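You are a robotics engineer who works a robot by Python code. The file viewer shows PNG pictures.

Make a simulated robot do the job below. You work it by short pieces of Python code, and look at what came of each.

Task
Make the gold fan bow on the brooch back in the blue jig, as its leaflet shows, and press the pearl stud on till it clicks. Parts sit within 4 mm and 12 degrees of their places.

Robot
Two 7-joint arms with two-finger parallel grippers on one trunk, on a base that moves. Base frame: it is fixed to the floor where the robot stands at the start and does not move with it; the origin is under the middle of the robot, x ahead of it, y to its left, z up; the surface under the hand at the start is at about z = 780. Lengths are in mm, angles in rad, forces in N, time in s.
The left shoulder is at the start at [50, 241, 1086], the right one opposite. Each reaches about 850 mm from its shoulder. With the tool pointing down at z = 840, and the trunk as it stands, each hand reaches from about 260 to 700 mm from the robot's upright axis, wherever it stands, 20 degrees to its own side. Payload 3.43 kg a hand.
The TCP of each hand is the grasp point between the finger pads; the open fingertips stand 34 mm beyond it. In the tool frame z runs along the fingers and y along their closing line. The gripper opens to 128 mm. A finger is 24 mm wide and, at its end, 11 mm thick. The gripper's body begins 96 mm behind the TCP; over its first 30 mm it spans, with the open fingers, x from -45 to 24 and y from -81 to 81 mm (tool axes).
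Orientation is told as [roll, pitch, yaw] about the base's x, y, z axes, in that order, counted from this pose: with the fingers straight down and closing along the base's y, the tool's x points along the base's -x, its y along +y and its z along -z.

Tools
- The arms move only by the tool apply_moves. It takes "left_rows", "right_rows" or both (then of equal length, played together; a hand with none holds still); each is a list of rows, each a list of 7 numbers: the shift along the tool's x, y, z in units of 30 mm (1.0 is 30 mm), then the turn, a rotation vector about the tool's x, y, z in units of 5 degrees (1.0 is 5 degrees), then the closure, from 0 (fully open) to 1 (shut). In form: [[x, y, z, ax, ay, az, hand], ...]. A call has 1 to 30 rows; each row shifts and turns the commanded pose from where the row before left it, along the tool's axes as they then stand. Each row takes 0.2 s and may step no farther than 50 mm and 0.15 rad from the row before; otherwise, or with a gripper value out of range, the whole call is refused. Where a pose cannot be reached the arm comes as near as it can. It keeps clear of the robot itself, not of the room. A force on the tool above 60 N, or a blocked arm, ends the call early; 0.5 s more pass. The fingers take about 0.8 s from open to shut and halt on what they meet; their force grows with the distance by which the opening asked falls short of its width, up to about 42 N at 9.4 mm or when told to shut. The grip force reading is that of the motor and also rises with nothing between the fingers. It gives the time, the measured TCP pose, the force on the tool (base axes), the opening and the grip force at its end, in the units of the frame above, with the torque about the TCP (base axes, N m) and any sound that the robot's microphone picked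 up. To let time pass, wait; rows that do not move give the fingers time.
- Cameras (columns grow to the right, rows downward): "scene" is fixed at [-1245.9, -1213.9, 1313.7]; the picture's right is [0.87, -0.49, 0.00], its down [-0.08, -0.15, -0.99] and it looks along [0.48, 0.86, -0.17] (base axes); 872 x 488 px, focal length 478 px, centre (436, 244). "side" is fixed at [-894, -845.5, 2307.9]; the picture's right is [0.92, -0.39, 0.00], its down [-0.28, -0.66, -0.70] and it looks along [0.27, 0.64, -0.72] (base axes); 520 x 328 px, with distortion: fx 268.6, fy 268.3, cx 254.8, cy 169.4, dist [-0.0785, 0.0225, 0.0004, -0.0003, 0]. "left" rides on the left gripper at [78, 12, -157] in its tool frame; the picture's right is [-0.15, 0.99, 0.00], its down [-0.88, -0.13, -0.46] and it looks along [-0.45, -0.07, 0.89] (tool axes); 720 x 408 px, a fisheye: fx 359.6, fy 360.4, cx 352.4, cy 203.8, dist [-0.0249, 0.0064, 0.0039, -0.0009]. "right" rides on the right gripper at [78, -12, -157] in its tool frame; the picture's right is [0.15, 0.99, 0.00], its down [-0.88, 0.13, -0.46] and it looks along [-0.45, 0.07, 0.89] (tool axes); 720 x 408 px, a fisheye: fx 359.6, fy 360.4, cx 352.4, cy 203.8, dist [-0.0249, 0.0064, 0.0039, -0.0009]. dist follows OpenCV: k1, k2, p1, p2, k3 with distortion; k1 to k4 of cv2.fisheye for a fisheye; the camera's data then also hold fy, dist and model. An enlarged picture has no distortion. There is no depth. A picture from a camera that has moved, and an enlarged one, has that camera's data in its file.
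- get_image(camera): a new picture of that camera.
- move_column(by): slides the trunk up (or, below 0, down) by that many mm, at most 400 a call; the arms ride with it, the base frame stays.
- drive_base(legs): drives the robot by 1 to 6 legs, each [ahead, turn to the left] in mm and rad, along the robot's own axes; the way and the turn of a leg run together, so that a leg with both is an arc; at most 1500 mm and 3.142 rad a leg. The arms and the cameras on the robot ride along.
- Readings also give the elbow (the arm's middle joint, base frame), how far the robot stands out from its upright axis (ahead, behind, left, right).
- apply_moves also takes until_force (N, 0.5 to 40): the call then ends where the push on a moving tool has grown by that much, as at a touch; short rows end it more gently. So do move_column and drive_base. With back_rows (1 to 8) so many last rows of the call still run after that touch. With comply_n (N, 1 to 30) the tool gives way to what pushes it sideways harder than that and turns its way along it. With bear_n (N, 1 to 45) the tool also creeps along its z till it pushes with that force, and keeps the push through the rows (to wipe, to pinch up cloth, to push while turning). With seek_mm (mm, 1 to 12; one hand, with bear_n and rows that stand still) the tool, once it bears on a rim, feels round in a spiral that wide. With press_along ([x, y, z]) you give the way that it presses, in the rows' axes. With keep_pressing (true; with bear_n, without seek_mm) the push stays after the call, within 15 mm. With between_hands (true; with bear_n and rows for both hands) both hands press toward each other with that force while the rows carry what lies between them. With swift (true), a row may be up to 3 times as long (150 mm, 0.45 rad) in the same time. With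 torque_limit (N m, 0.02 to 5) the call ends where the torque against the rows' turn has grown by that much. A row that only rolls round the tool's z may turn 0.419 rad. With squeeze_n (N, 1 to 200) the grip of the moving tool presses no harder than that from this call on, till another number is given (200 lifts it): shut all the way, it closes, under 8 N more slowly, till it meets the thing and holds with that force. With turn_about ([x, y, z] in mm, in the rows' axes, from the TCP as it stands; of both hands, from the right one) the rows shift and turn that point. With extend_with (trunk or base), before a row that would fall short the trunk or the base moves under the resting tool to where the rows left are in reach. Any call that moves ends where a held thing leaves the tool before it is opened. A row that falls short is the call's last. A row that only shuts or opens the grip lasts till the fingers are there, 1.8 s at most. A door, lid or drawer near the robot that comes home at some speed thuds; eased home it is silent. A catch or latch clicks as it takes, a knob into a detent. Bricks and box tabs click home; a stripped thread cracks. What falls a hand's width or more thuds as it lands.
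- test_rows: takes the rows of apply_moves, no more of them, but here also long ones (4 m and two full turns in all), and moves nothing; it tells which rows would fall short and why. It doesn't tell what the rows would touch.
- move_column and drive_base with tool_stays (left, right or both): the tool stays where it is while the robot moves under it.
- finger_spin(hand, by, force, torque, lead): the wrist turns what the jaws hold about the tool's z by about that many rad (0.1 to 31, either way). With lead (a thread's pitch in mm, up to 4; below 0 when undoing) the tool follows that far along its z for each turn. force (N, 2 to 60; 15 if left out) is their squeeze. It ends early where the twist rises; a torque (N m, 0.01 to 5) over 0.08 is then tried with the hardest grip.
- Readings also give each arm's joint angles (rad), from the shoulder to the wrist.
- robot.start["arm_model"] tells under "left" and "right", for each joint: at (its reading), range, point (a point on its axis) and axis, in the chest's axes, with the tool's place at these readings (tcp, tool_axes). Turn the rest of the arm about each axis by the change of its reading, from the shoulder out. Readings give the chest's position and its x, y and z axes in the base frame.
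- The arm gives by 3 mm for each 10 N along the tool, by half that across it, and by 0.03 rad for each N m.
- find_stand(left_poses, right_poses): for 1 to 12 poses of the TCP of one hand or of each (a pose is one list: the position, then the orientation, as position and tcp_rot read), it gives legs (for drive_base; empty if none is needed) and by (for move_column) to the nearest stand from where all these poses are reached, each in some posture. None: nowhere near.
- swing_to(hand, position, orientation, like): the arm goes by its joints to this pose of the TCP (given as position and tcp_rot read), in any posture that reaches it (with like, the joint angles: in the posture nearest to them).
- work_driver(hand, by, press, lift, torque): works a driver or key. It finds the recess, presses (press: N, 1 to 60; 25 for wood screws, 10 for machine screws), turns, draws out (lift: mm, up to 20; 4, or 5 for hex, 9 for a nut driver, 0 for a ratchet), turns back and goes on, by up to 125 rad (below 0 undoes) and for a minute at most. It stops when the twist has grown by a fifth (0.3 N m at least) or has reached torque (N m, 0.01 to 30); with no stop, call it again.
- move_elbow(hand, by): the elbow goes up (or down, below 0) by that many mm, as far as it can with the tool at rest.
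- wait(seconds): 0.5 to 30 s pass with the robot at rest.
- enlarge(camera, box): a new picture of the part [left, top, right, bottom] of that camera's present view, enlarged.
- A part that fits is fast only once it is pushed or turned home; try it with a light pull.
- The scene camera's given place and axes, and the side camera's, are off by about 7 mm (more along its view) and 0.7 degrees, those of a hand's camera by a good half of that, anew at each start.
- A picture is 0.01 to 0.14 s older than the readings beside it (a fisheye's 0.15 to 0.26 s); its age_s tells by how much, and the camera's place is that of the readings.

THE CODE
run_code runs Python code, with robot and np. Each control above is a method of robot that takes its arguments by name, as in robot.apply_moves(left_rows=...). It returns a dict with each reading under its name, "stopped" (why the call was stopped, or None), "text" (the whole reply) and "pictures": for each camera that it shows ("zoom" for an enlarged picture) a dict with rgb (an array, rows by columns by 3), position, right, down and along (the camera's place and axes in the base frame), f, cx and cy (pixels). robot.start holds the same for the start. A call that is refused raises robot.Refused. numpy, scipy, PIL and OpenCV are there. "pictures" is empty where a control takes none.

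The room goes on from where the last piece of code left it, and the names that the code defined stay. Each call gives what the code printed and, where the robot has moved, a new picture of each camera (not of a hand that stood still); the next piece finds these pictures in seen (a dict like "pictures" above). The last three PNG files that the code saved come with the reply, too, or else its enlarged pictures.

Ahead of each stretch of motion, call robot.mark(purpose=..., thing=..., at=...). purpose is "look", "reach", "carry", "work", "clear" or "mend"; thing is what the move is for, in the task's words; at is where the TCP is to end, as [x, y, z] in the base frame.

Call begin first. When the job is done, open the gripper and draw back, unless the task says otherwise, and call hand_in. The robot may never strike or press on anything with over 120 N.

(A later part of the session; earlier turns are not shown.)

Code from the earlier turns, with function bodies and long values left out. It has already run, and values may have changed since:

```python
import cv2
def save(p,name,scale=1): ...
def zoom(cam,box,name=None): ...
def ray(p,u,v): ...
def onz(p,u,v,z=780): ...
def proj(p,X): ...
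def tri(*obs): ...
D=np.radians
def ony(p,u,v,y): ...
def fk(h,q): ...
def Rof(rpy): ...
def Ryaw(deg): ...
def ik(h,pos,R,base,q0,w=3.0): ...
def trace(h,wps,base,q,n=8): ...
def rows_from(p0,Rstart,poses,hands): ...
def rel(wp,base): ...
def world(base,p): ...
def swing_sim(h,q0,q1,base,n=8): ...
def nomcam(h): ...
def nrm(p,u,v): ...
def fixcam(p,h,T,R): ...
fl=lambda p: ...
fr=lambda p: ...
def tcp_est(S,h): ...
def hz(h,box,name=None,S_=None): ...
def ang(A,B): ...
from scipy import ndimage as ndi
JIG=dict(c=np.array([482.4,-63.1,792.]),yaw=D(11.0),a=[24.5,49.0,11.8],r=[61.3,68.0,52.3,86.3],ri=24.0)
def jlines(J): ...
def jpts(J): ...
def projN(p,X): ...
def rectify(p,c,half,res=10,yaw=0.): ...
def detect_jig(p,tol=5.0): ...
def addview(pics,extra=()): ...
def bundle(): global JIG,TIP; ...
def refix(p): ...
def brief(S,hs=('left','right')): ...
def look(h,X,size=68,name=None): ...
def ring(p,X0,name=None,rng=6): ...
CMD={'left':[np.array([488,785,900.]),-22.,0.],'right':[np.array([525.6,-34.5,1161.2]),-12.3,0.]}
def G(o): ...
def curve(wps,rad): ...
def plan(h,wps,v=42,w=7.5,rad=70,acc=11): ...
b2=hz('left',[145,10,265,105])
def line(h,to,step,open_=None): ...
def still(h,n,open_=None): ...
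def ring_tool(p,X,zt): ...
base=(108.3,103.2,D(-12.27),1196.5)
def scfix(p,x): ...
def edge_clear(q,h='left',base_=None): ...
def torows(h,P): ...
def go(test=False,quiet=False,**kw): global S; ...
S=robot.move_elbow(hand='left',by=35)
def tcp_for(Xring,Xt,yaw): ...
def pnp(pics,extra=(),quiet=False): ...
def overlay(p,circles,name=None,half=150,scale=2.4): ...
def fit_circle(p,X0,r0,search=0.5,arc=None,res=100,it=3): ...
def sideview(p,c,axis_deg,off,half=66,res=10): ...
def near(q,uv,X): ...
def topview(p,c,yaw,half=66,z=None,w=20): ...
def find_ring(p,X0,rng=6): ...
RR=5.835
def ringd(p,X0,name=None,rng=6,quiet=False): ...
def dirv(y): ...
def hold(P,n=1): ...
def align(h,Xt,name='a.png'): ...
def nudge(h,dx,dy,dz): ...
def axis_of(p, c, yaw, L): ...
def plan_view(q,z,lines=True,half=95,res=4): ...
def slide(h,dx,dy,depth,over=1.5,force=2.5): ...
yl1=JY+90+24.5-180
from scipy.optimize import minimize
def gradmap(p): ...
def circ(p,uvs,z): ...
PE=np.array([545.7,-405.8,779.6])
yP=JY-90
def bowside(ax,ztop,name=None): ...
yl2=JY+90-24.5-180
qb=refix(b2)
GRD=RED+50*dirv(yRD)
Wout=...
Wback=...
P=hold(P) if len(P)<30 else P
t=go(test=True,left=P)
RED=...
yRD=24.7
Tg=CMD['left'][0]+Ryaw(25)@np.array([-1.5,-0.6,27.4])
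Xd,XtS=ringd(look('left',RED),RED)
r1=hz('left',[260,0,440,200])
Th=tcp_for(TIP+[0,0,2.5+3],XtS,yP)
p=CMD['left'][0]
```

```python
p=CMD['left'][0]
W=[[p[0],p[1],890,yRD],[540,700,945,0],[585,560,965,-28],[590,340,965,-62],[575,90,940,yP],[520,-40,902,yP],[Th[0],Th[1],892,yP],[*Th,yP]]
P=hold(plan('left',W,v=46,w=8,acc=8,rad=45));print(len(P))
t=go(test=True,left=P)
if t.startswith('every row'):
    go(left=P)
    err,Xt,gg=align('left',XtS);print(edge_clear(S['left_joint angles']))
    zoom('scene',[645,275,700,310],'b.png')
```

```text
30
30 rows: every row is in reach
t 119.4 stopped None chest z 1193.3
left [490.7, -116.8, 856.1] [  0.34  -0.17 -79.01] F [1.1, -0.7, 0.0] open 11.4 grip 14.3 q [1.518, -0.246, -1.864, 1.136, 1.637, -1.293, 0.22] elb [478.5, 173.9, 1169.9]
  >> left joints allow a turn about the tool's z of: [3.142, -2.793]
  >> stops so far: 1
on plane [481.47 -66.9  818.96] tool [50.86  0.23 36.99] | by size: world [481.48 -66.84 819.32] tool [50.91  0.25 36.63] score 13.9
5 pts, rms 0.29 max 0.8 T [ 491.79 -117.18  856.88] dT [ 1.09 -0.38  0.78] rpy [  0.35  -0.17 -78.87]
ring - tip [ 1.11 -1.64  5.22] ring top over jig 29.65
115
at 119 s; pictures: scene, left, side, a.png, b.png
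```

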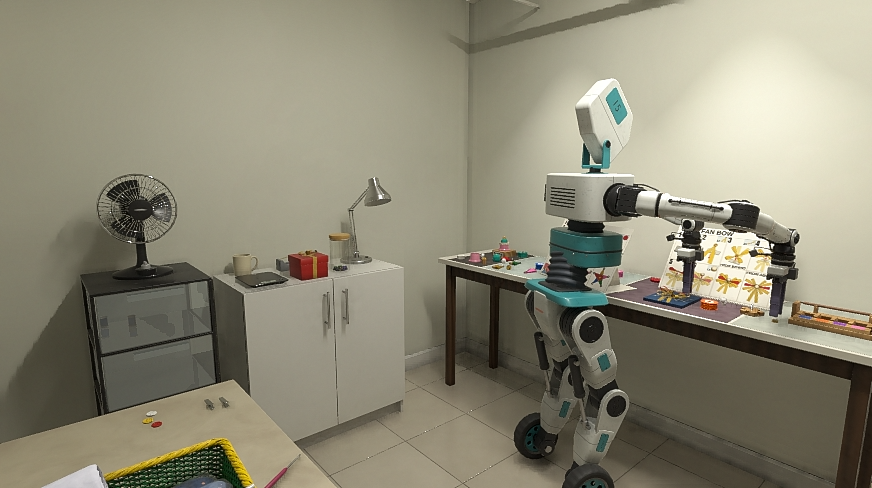

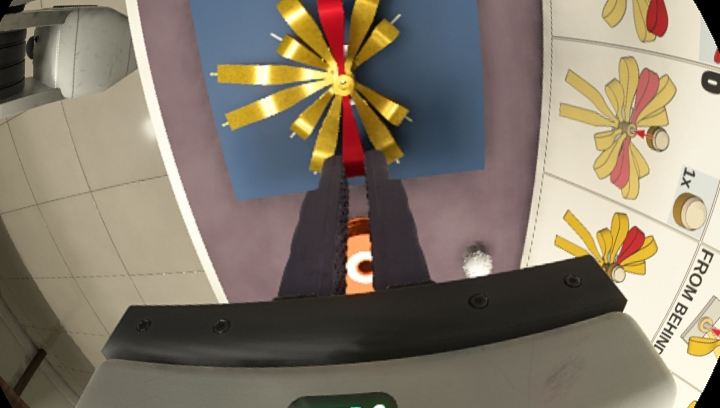

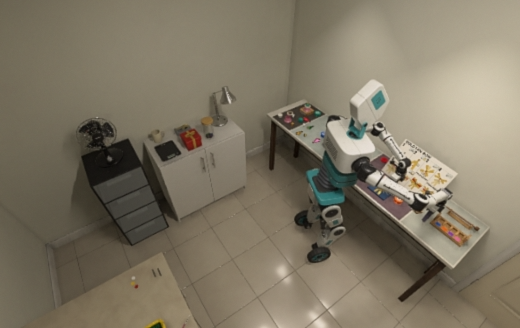

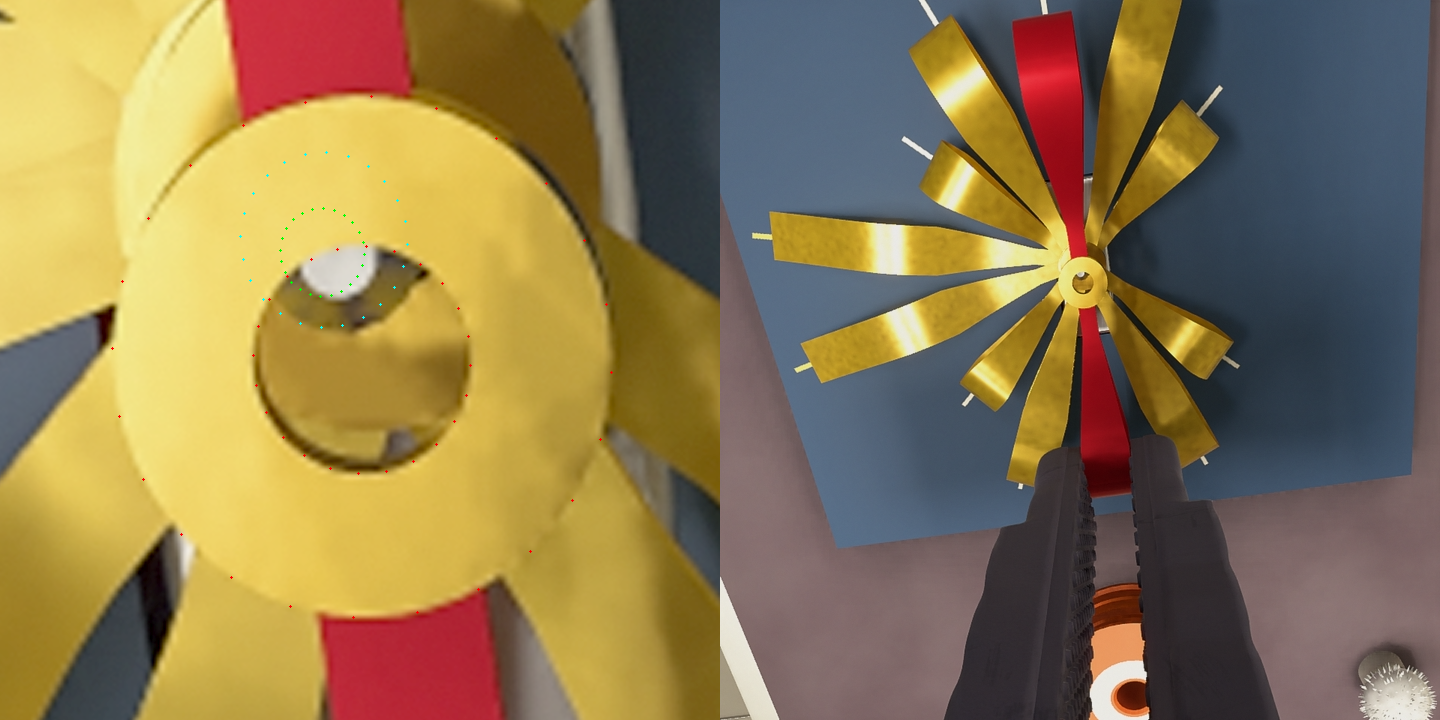

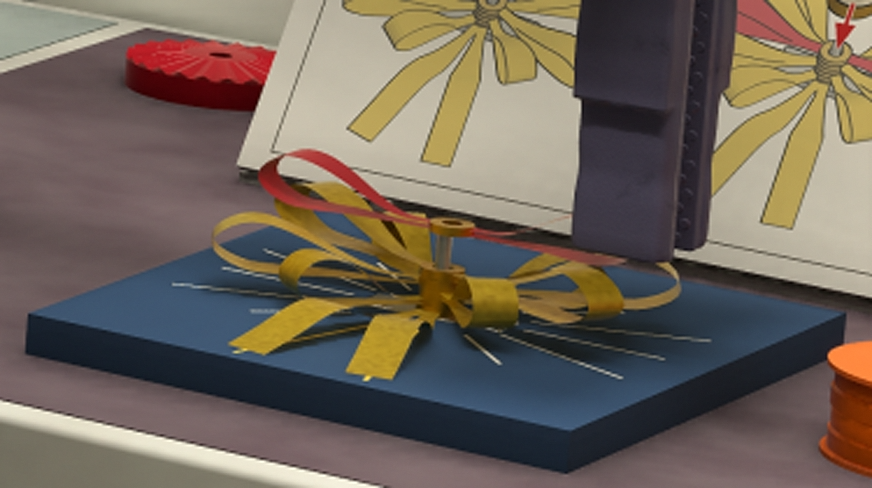

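```python
save(np.vstack([bowside(yl2,12.9),bowside(yl1,10.4)]),'c.png')
p,y,g=CMD['left']
P=np.array([[*(p+[-0.85*a,1.5*a,-z]),y,g] for a,z in ((0.4,0.3),(0.8,0.9),(1,1.8),(1,2.9))])
go(left=hold(P))
err,Xt,gg=align('left',XtS)
```

```text
t 120.5 stopped None chest z 1193.3
left [490.0, -115.2, 853.8] [  0.34  -0.23 -78.84] F [1.0, 0.2, -0.2] open 11.4 grip 14.8 q [1.517, -0.237, -1.866, 1.15, 1.632, -1.288, 0.227] elb [479.9, 174.5, 1173.5]
  >> left joints allow a turn about the tool's z of: [3.142, -2.793]
  >> stops so far: 1
on plane [480.62 -65.36 816.61] tool [50.86  0.22 36.99] | by size: world [480.62 -65.35 816.68] tool [50.87  0.23 36.92] score 14.2
4 pts, rms 0.18 max 0.4 T [ 490.38 -114.4   853.45] dT [ 0.38  0.8  -0.35] rpy [  0.34  -0.24 -78.89]
ring - tip [-0.3   1.05  1.44] ring top over jig 25.87
at 120 s; pictures: scene, side, c.png, a.png
```

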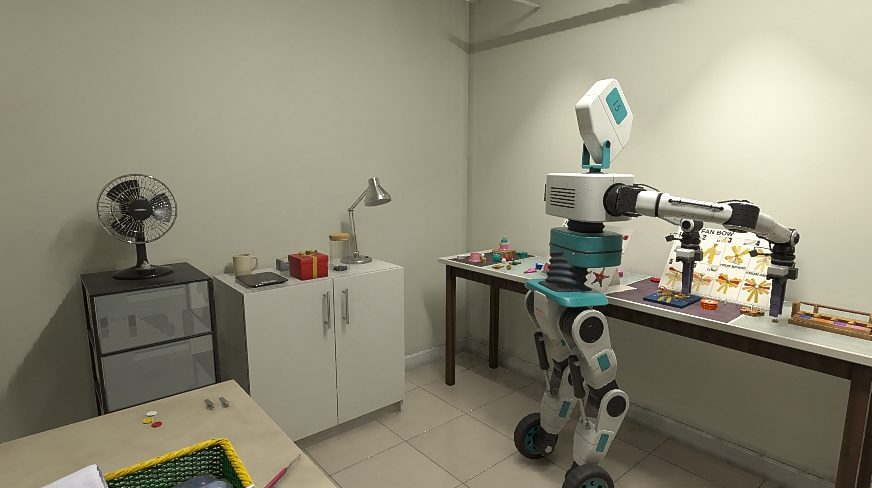

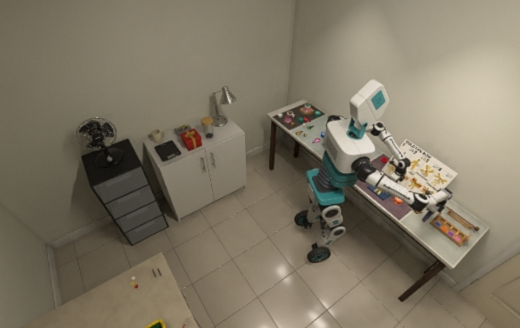

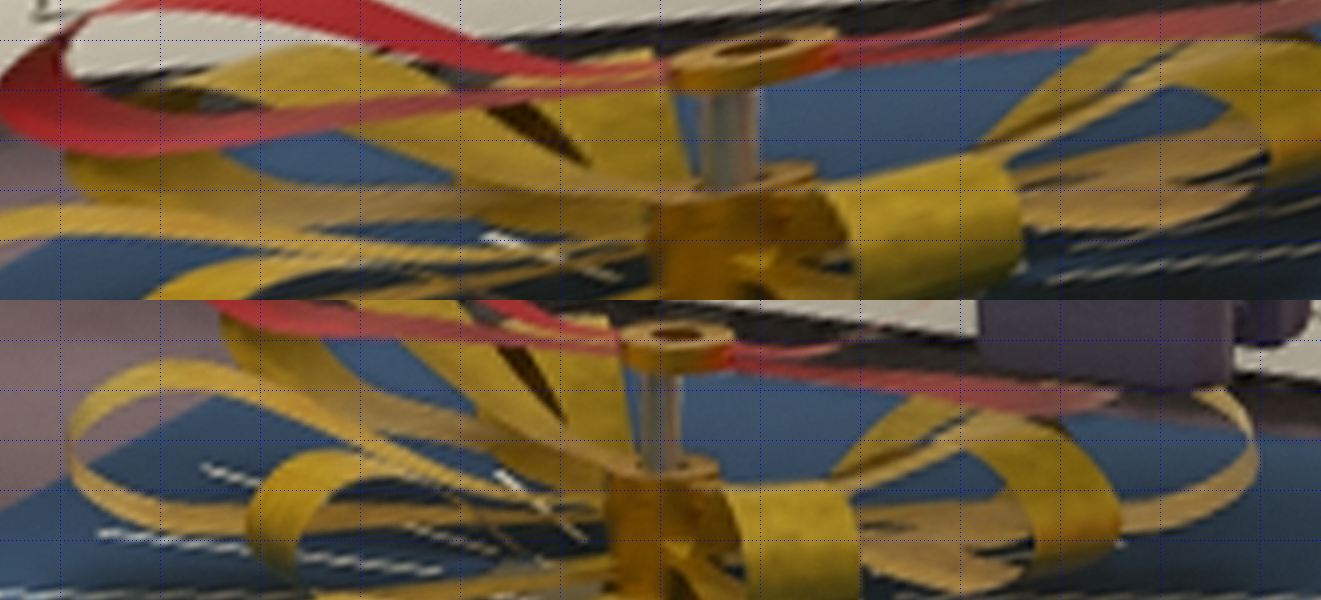

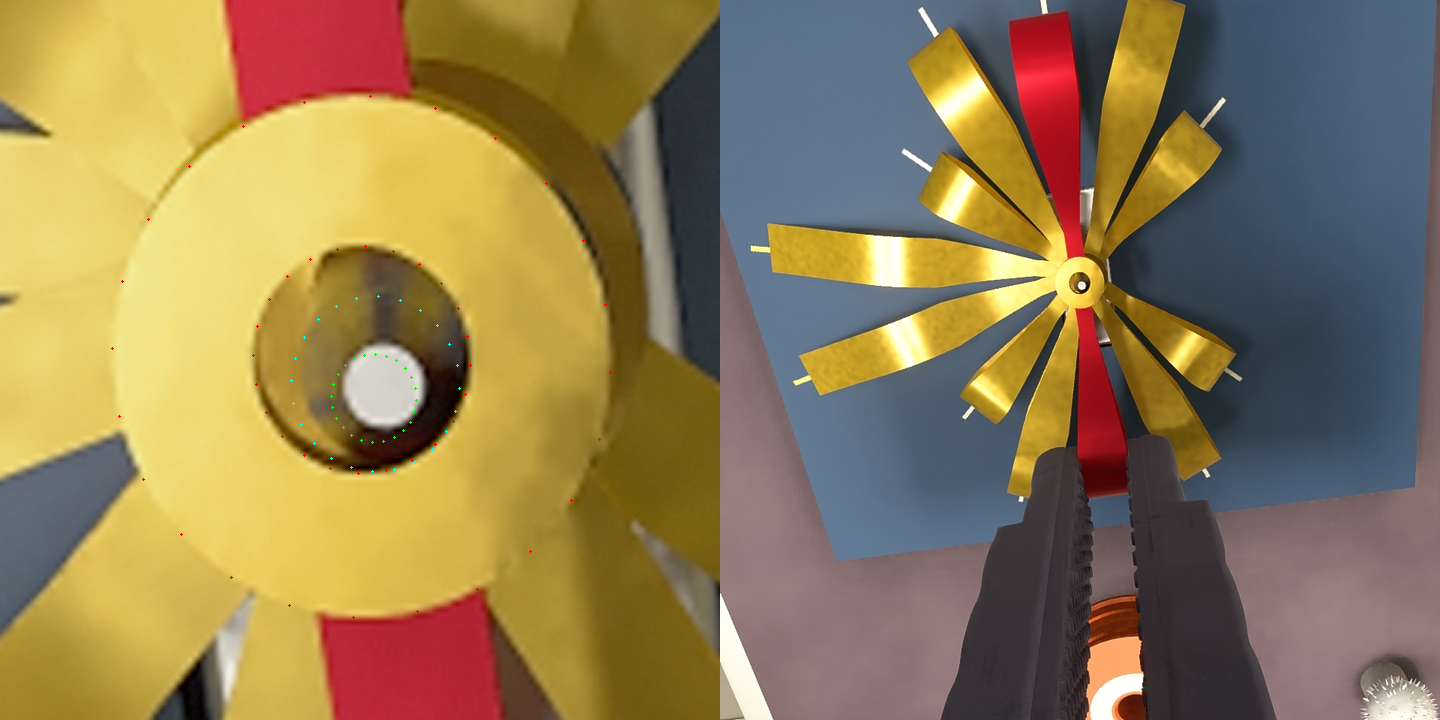

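```python
p,y,g=CMD['left']
P=np.array([[*(p+[0.2*a,-0.4*a,-z]),y,g] for a,z in ((0.6,0.7),(1,1.9),(1,3.1))])
go(left=hold(P),until_force=3)
err,Xt,gg=align('left',XtS)
zoom('scene',[645,275,700,310],'b.png')
```

```text
t 121.4 stopped None chest z 1193.3
left [490.3, -114.8, 851.1] [  0.34  -0.23 -78.84] F [0.2, -0.3, 0.9] open 11.4 grip 15.1 q [1.508, -0.243, -1.869, 1.138, 1.628, -1.286, 0.222] elb [477.3, 174.6, 1169.7]
  >> left joints allow a turn about the tool's z of: [3.142, -2.793]
  >> stops so far: 1
on plane [480.92 -64.96 813.91] tool [50.87  0.22 36.99] | by size: world [480.92 -64.95 813.93] tool [50.87  0.22 36.97] score 13.8
5 pts, rms 0.22 max 0.6 T [ 490.64 -115.78  849.86] dT [ 0.34 -0.98 -1.24] rpy [  0.34  -0.24 -78.86]
ring - tip [-0.07 -0.34 -2.2 ] ring top over jig 22.23
at 121 s; pictures: scene, left, side, a.png, b.png
```

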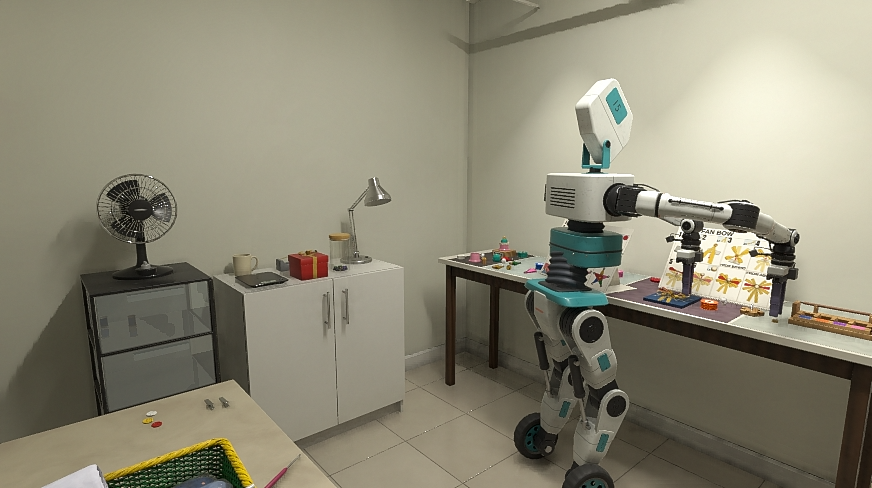

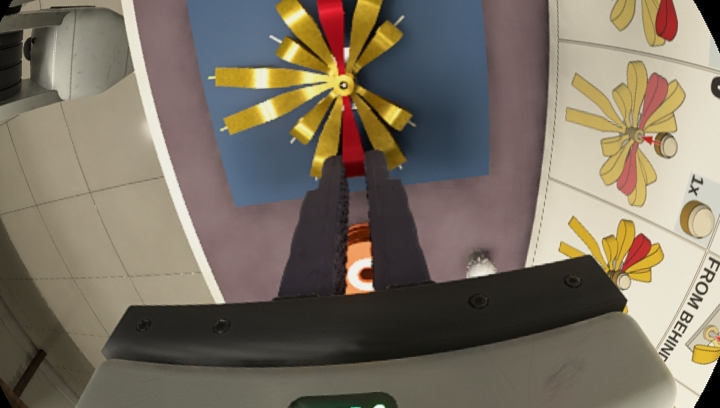

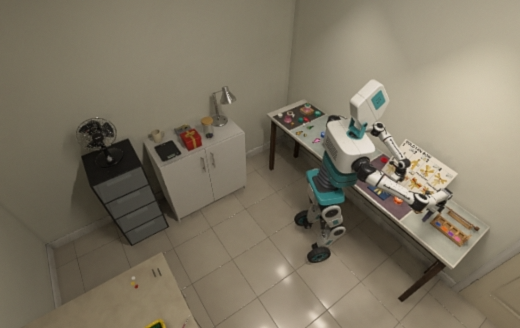

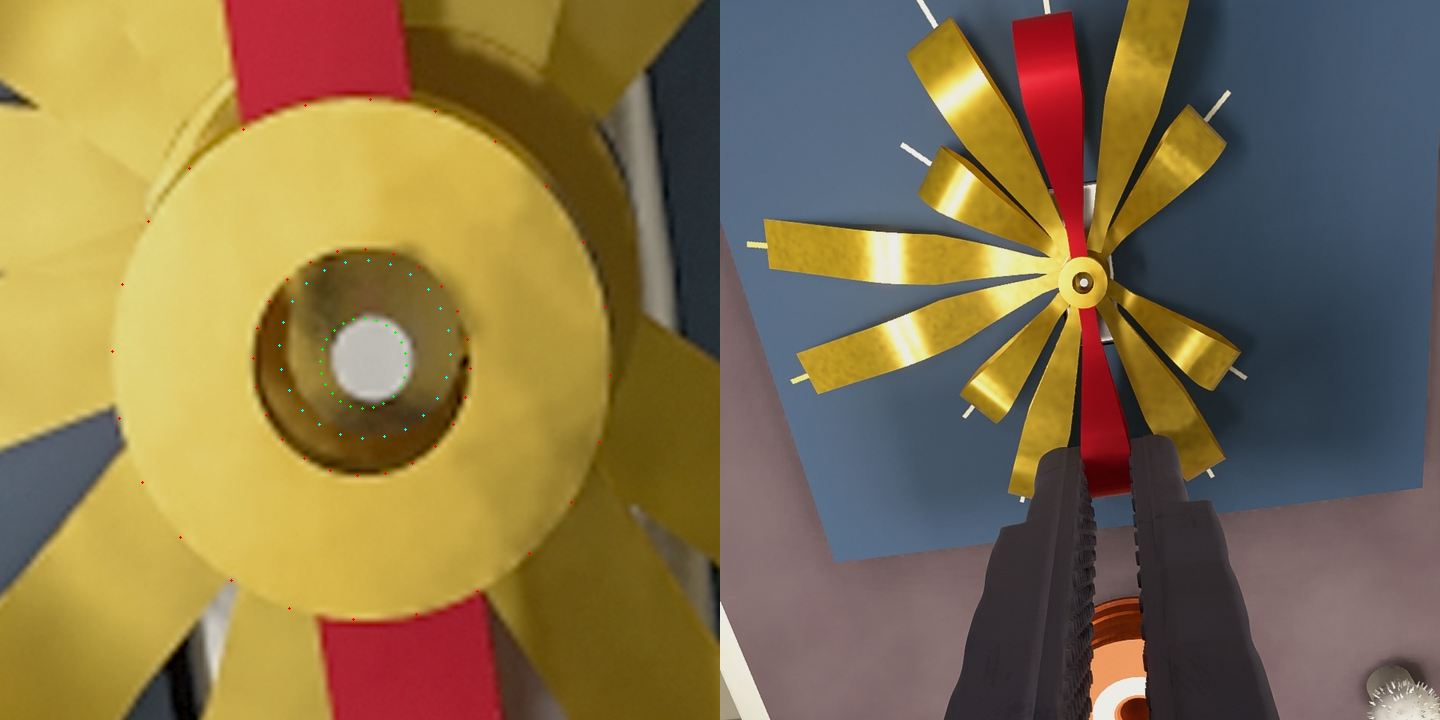

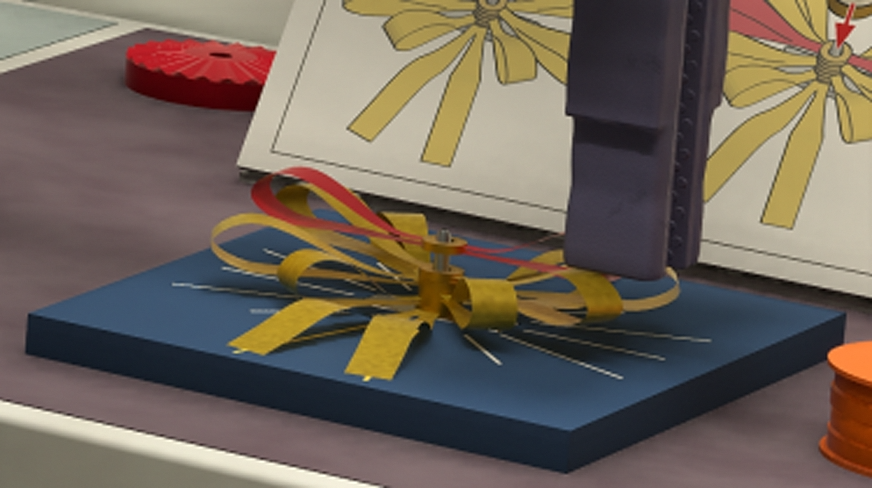

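```python
robot.mark(purpose='clear',thing='red loop',at=[585,250,965])
go(left=hold(still('left',1,17),2))
err,Xt,ggR=align('left',XtS+[0,0,6.8])
zoom('scene',[645,275,700,310],'b.png')
save(plan_view(align.g2,JIG['c'][2]+20),'c.png')
```

```text
t 122.4 stopped None chest z 1193.3
left [490.4, -114.7, 851.0] [  0.34  -0.23 -78.84] F [-0.4, 0.4, 0.1] open 17.3 grip 0.1 q [1.508, -0.243, -1.869, 1.14, 1.628, -1.286, 0.222] elb [477.3, 174.6, 1169.7]
  >> left joints allow a turn about the tool's z of: [3.142, -2.793]
  >> stops so far: 1
on plane [480.94 -65.08 807.01] tool [50.69  0.06 43.79] | by size: world [480.95 -64.93 808.06] tool [50.83  0.11 42.74] score 12.4
4 pts, rms 0.30 max 0.8 T [ 491.09 -115.57  849.37] dT [ 0.69 -0.87 -1.63] rpy [  0.34  -0.23 -78.87]
ring - tip [ 0.32 -0.19 -8.44] ring top over jig 15.98
at 122 s; pictures: scene, left, side, a.png, b.png, c.png
```

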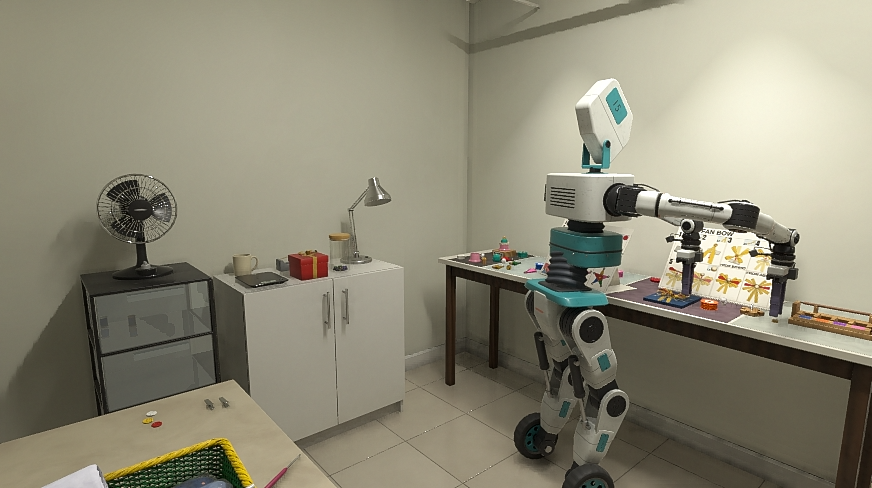

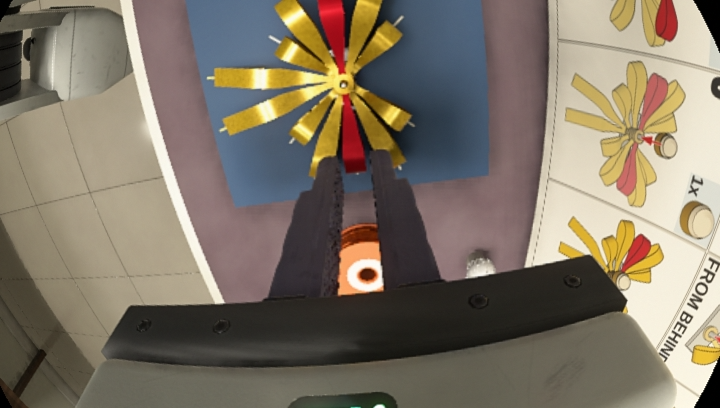

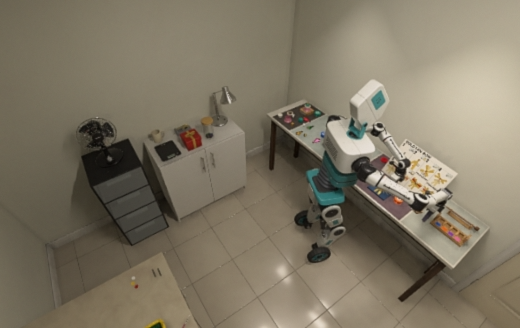

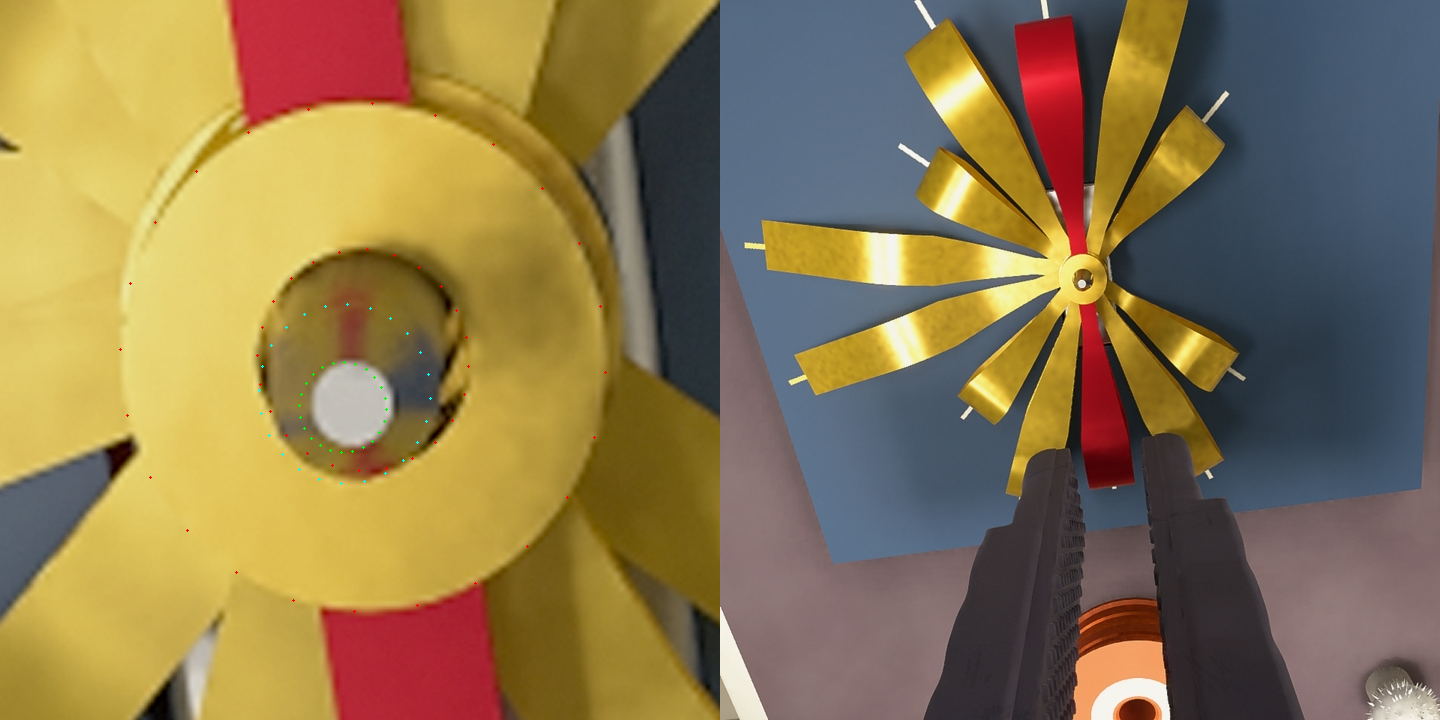

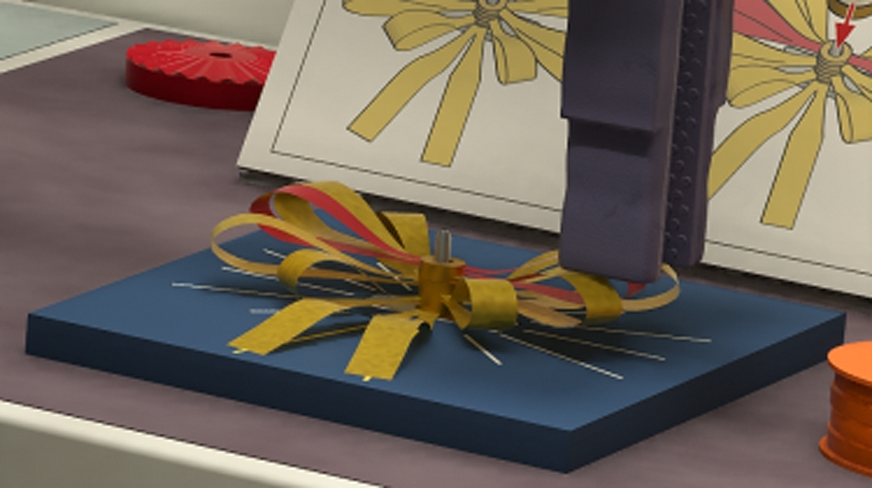

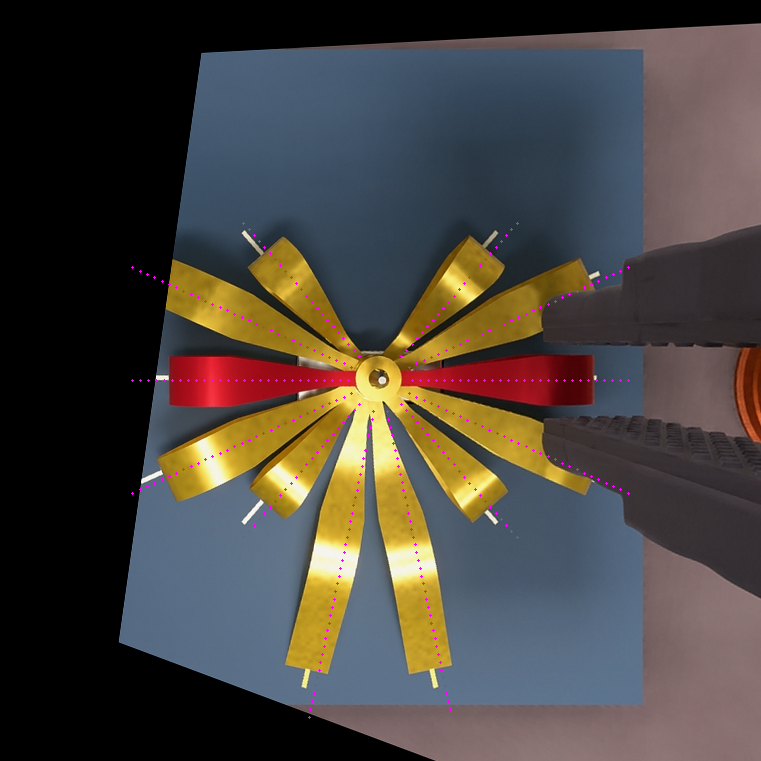

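```python
def detect_jig(p,tol=3.5):
    obs={};res=10
    for i,(a,ro) in enumerate(jlines(JIG)):
        th=D(a)+JIG['yaw'];E=JIG['c']+ro*np.array([np.cos(th),np.sin(th),0]);uv=projN(p,E)
        if not(12<uv[0]<708 and 12<uv[1]<708): continue
        im,back=rectify(p,E,8,res,yaw=th);f=im.astype(np.float32);ch=f[...,0]
        tp=np.zeros((41,37),np.float32);tp[20:,12:25]=1;tp[20]*=0.5;tp=cv2.GaussianBlur(tp,(0,0),1.3,borderType=cv2.BORDER_REPLICATE)
        m=cv2.matchTemplate(ch,tp,cv2.TM_CCOEFF_NORMED);r_,c_=np.unravel_index(m.argmax(),m.shape)
        if m.max()<0.94 or not(0<r_<m.shape[0]-1 and 0<c_<m.shape[1]-1): continue
        pk=lambda a,b,c:0.5*(a-c)/(a-2*b+c)
        rr=r_+pk(*m[r_-1:r_+2,c_])+20;cc=c_+pk(*m[r_,c_-1:c_+2])+18
        px=f[int(rr)-10,int(cc)]
        X=back(cc,rr)
        if px[2]>px[0]*1.15 and np.linalg.norm(X-E)<tol: obs[2*i+1]=projN(p,X)
    return obs
T,R=pnp(list(ggR));gq=fixcam(ggR[0],'left',T,R)
POST,rp_,_=fit_circle(gq,TIP+[0.2,0.1,0],0.95,0.4);print('post tip now',POST-TIP,rp_)
p=CMD['left'][0]
P=plan('left',[[p[0],p[1],866,yP,17],[p[0],p[1],895,yP,17],[520,-40,915,yP,40],[578,90,950,yP,80],[590,250,990,yP,128]],v=44,acc=7,rad=35)
t=go(test=True,left=P)
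if t.startswith('every row'):
    robot.mark(purpose='clear',thing='red loop',at=[590,250,990])
    go(left=P)
s0=look('right',PE+[0,0,6],68,'a.png')
zoom('scene',[645,275,700,310],'b.png')
```

```text
7 pts, rms 0.34 max 0.8 T [ 491.13 -115.58  849.43] dT [ 0.73 -0.88 -1.57] rpy [  0.3   -0.22 -78.86]
post tip now [0.22 0.07 0.  ] 0.9196729977377102
16 rows: every row is in reach
t 125.9 stopped None chest z 1194.6
left [588.8, 250.6, 989.5] [  0.11  -0.23 -79.13] F [0.8, 0.0, 0.6] open 126.4 grip 0.1 q [1.845, 0.925, -1.817, 1.892, 1.717, -1.492, -0.227] elb [450.7, 516.0, 1244.5]
  >> left joints allow a turn about the tool's z of: [2.793, -3.142]
  >> stops so far: 1
at 126 s; pictures: scene, left, side, a.png, b.png
```

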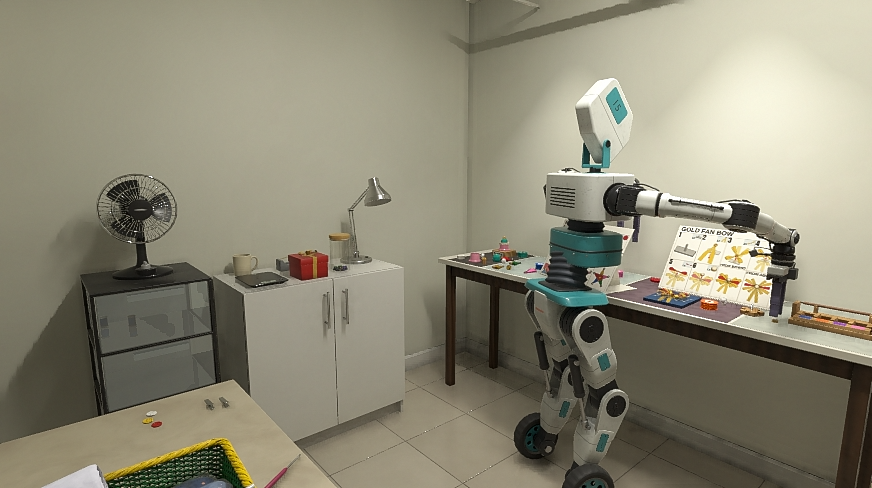

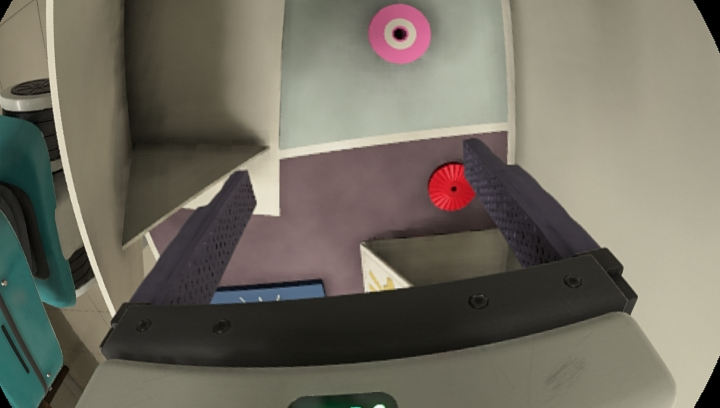

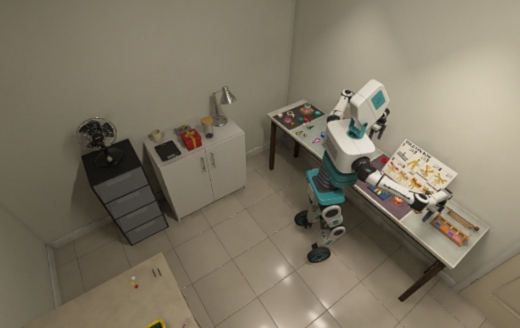

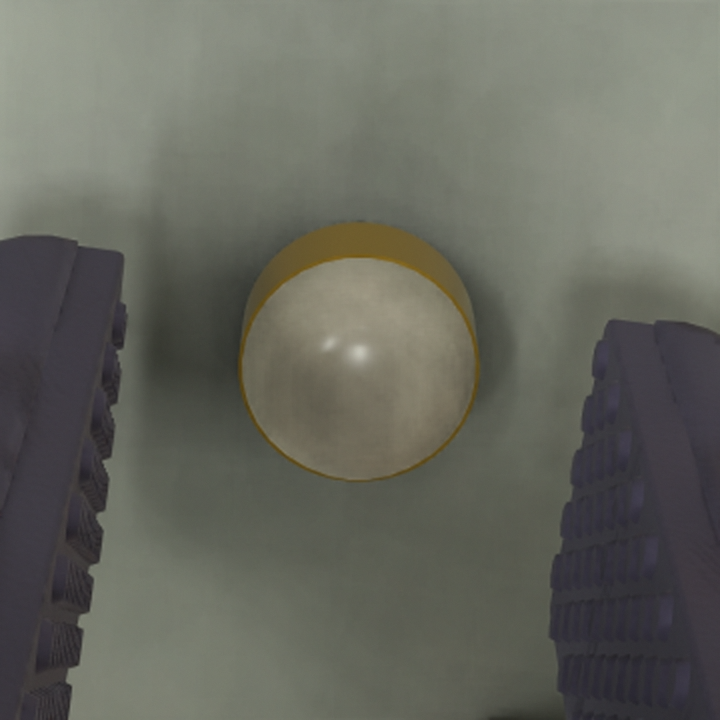

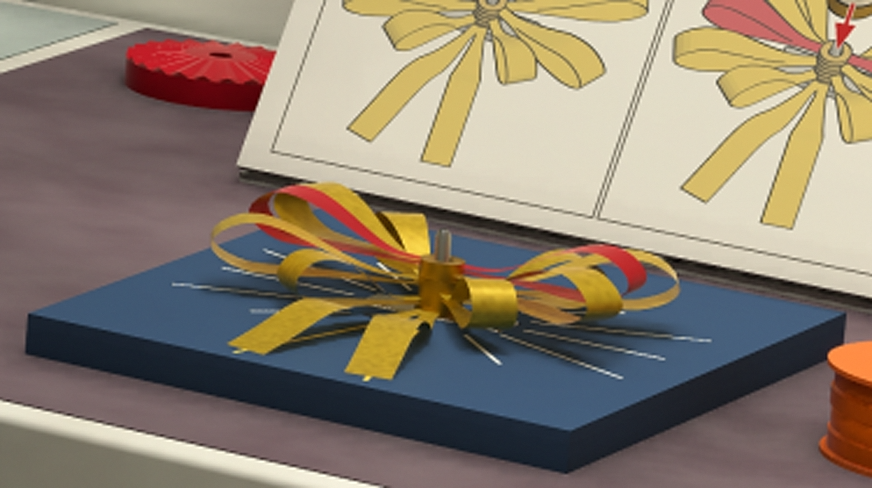

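```python
def stud(p,X0,name=None,free=False,r=9.45,hh=8.3):
    # X0: centre of the stud's underside; fitted in its level plane
    gs=gradmap(p);X0=np.array(X0,float);v=(p['position']-X0)[:2];a0=np.arctan2(v[1],v[0])
    def arc(r,z,c,w,n): t=c+np.linspace(-w,w,n);return np.c_[r*np.cos(t),r*np.sin(t),z+0*t]
    def sc(x,r=r,hh=hh):
        M=np.vstack([arc(r,0,a0,1.2,70),arc(r,hh,a0+np.pi,1.5,70),arc(r-0.25,hh,a0,1.1,60)])
        uv=projN(p,M+X0+[x[0],x[1],0]);return -ndi.map_coordinates(gs,[uv[:,1],uv[:,0]],order=3,prefilter=False).mean()
    g=np.arange(-3,3.01,0.12);b=min((sc((a,c)),a,c) for a in g for c in g)
    if free:
        x0=np.array([b[1],b[2],r,hh]);s=minimize(lambda x:sc(x,x[2],x[3]),x0,method='Nelder-Mead',options=dict(initial_simplex=x0+np.vstack([np.zeros(4),np.diag([.06,.06,.06,.2])])));r,hh=s.x[2:]
    else:
        x0=np.array(b[1:]);s=minimize(sc,x0,method='Nelder-Mead',options=dict(initial_simplex=x0+np.vstack([np.zeros(2),np.eye(2)*.06])))
    X=X0+[s.x[0],s.x[1],0];Xt=p['R'].T@(X-p['T']);print('stud',X,'tool',Xt,'r %.3f h %.2f score %.1f'%(r,hh,-s.fun))
    if name: overlay(p,[(X+[0,0,hh/2],0,(0,0,0)),(X,r,(255,0,0)),(X+[0,0,hh],r,(0,255,0))],name,half=180,scale=2)
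    return X,Xt,r,hh
X,Xt,rs,hs=stud(s0,PE,'b.png',True)
Tg=CMD['right'][0]+Ryaw(yP)@(Xt-[0,0,35.6])
robot.mark(purpose='reach',thing='pearl stud',at=[float(x) for x in Tg])
go(right=hold(plan('right',[[*Tg,yP]],v=12,acc=4)))
s1=look('right',PE+[0,0,6],68);X1,Xt1,rs1,hs1=stud(s1,PE,None,True,rs,hs)
go(right=hold(still('right',1,0)),squeeze_n=25)
s2=look('right',PE+[0,0,6],68,'a.png');X2,Xt2,rs2,hs2=stud(s2,PE,'c.png',True,rs,hs)
```

```text
stud [ 545.87 -405.76  779.6 ] tool [-0.48  1.26 58.29] r 9.505 h 8.20 score 10.1
t 127.2 stopped None chest z 1194.6
right [545.2, -405.7, 815.2] [ -0.23   0.11 -79.18] F [0.6, -0.1, 1.0] open 33.2 grip 0.0 q [1.368, 0.873, -1.719, 1.152, -1.564, 1.246, -1.686] elb [260.2, -407.4, 1150.3]
  >> right joints allow a turn about the tool's z of: [4.538, -1.222]
  >> stops so far: 1
stud [ 545.18 -405.92  779.6 ] tool [-0.28  0.08 35.6 ] r 9.478 h 8.19 score 10.5
t 128.6 stopped None chest z 1194.6
right [546.3, -407.5, 815.0] [  0.11  -0.11 -79.24] F [0.3, -0.3, 0.6] open 17.8 grip 24.3 q [1.368, 0.876, -1.719, 1.161, -1.573, 1.237, -1.681] elb [259.8, -408.5, 1151.6]
  >> right joints allow a turn about the tool's z of: [4.538, -1.222]
  >> stops so far: 1
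stud [ 546.23 -407.03  779.6 ] tool [ 0.54 -0.06 35.4 ] r 9.502 h 8.35 score 10.1
at 129 s; pictures: scene, right, side, b.png, a.png, c.png
```

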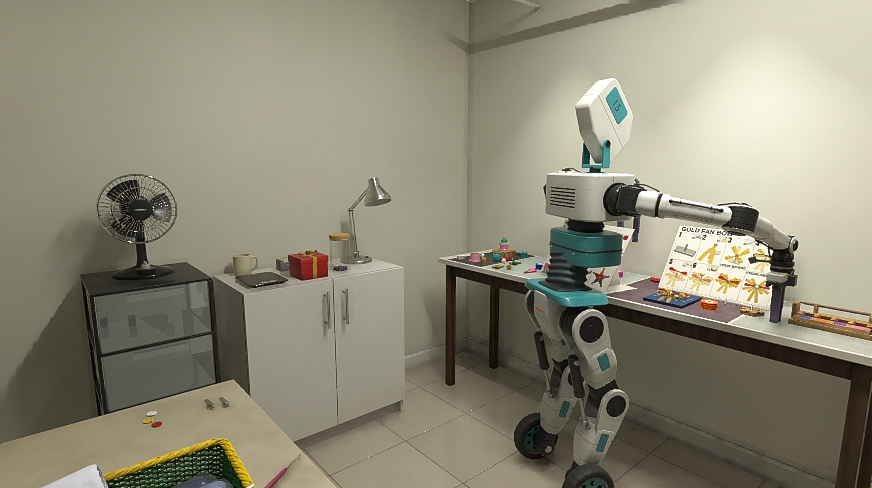

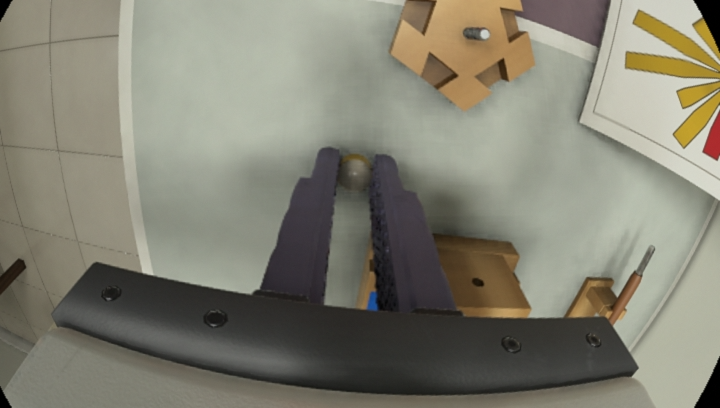

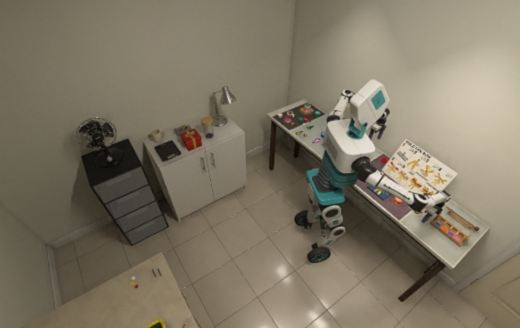

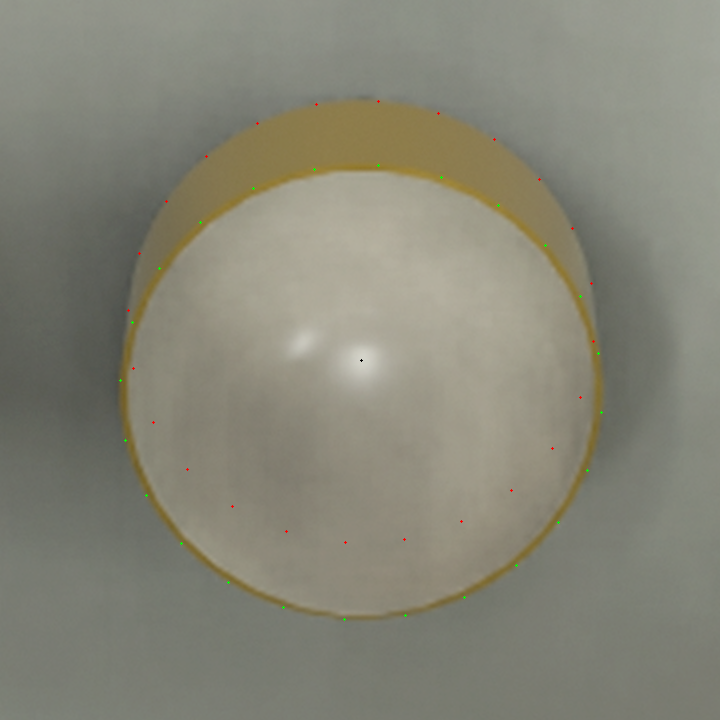

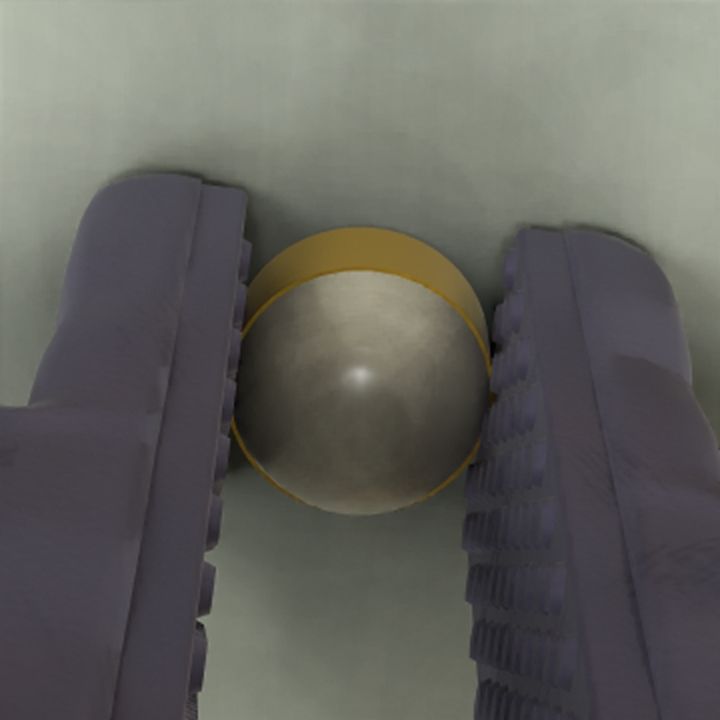

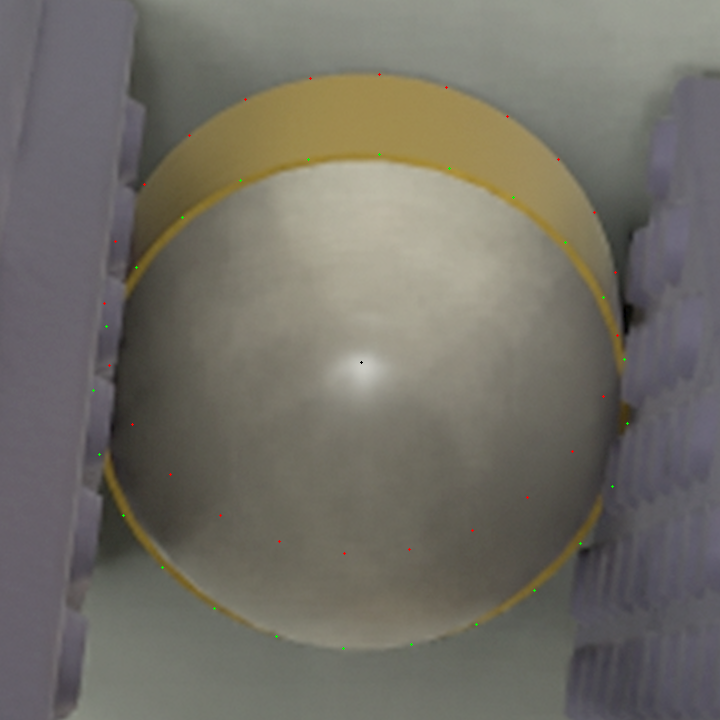

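```python
XtP=np.array([0.5,-0.06,35.5])
def align_stud(name='a.png'):
    T,R=tcp_est(S,'right');Xg=T+R@XtP
    g1=look('right',Xg+[0,0,6],68);X,Xt,r_,h_=stud(g1,Xg,None,True,9.49,8.25)
    g2=look('right',JIG['c']+[-15,10,0],290);g3=hz('right',[270,20,470,200])
    T,R=pnp([g2,g3]);Xs=T+R@Xt;gq=fixcam(g1,'right',T,R)
    print('stud underside - post tip',Xs-POST,'over jig',round(Xs[2]-JIG['c'][2],2))
    im=overlay(gq,[(Xs,9.5,(255,0,0)),(Xs+[0,0,8.25],9.5,(255,0,0)),(POST,1.0,(0,255,0)),(POST-[0,0,9],RR,(0,255,255))],None,half=240,scale=1.5)
    save(np.hstack([im,g2['rgb']]),name);align_stud.g2=fixcam(g2,'right',T,R);align_stud.g1=gq
    return Xs-POST
Th=tcp_for(POST+[0,0,4],XtP,yP);p=CMD['right'][0]
P=hold(plan('right',[[p[0],p[1],880,yP],[Th[0],Th[1],890,yP],[*Th,yP]],v=38,acc=6,rad=22))
t=go(test=True,right=P)
if t.startswith('every row'):
    robot.mark(purpose='carry',thing='pearl stud',at=[float(Th[0]),float(Th[1]),846])
    go(right=P)
    err=align_stud()
    zoom('scene',[645,275,700,310],'b.png')
```

```text
19 rows: every row is in reach
t 132.6 stopped None chest z 1194.7
right [480.1, -66.7, 853.1] [ -0.11   0.11 -79.24] F [-0.1, 0.1, -1.1] open 17.8 grip 24.6 q [1.428, 0.496, -1.747, 1.854, -1.761, 1.374, -0.585] elb [349.8, -327.6, 1153.7]
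  >> right joints allow a turn about the tool's z of: [3.665, -2.443]
  >> stops so far: 1
stud [479.88 -66.13 817.6 ] tool [ 0.53 -0.04 35.5 ] r 9.499 h 8.44 score 12.6
14 pts, rms 0.38 max 0.9 T [480.92 -66.58 854.07] dT [0.82 0.12 0.97] rpy [ -0.16   0.11 -79.22]
stud underside - post tip [-0.89 -0.49  3.69] over jig 28.12
at 133 s; pictures: scene, right, side, a.png, b.png
```

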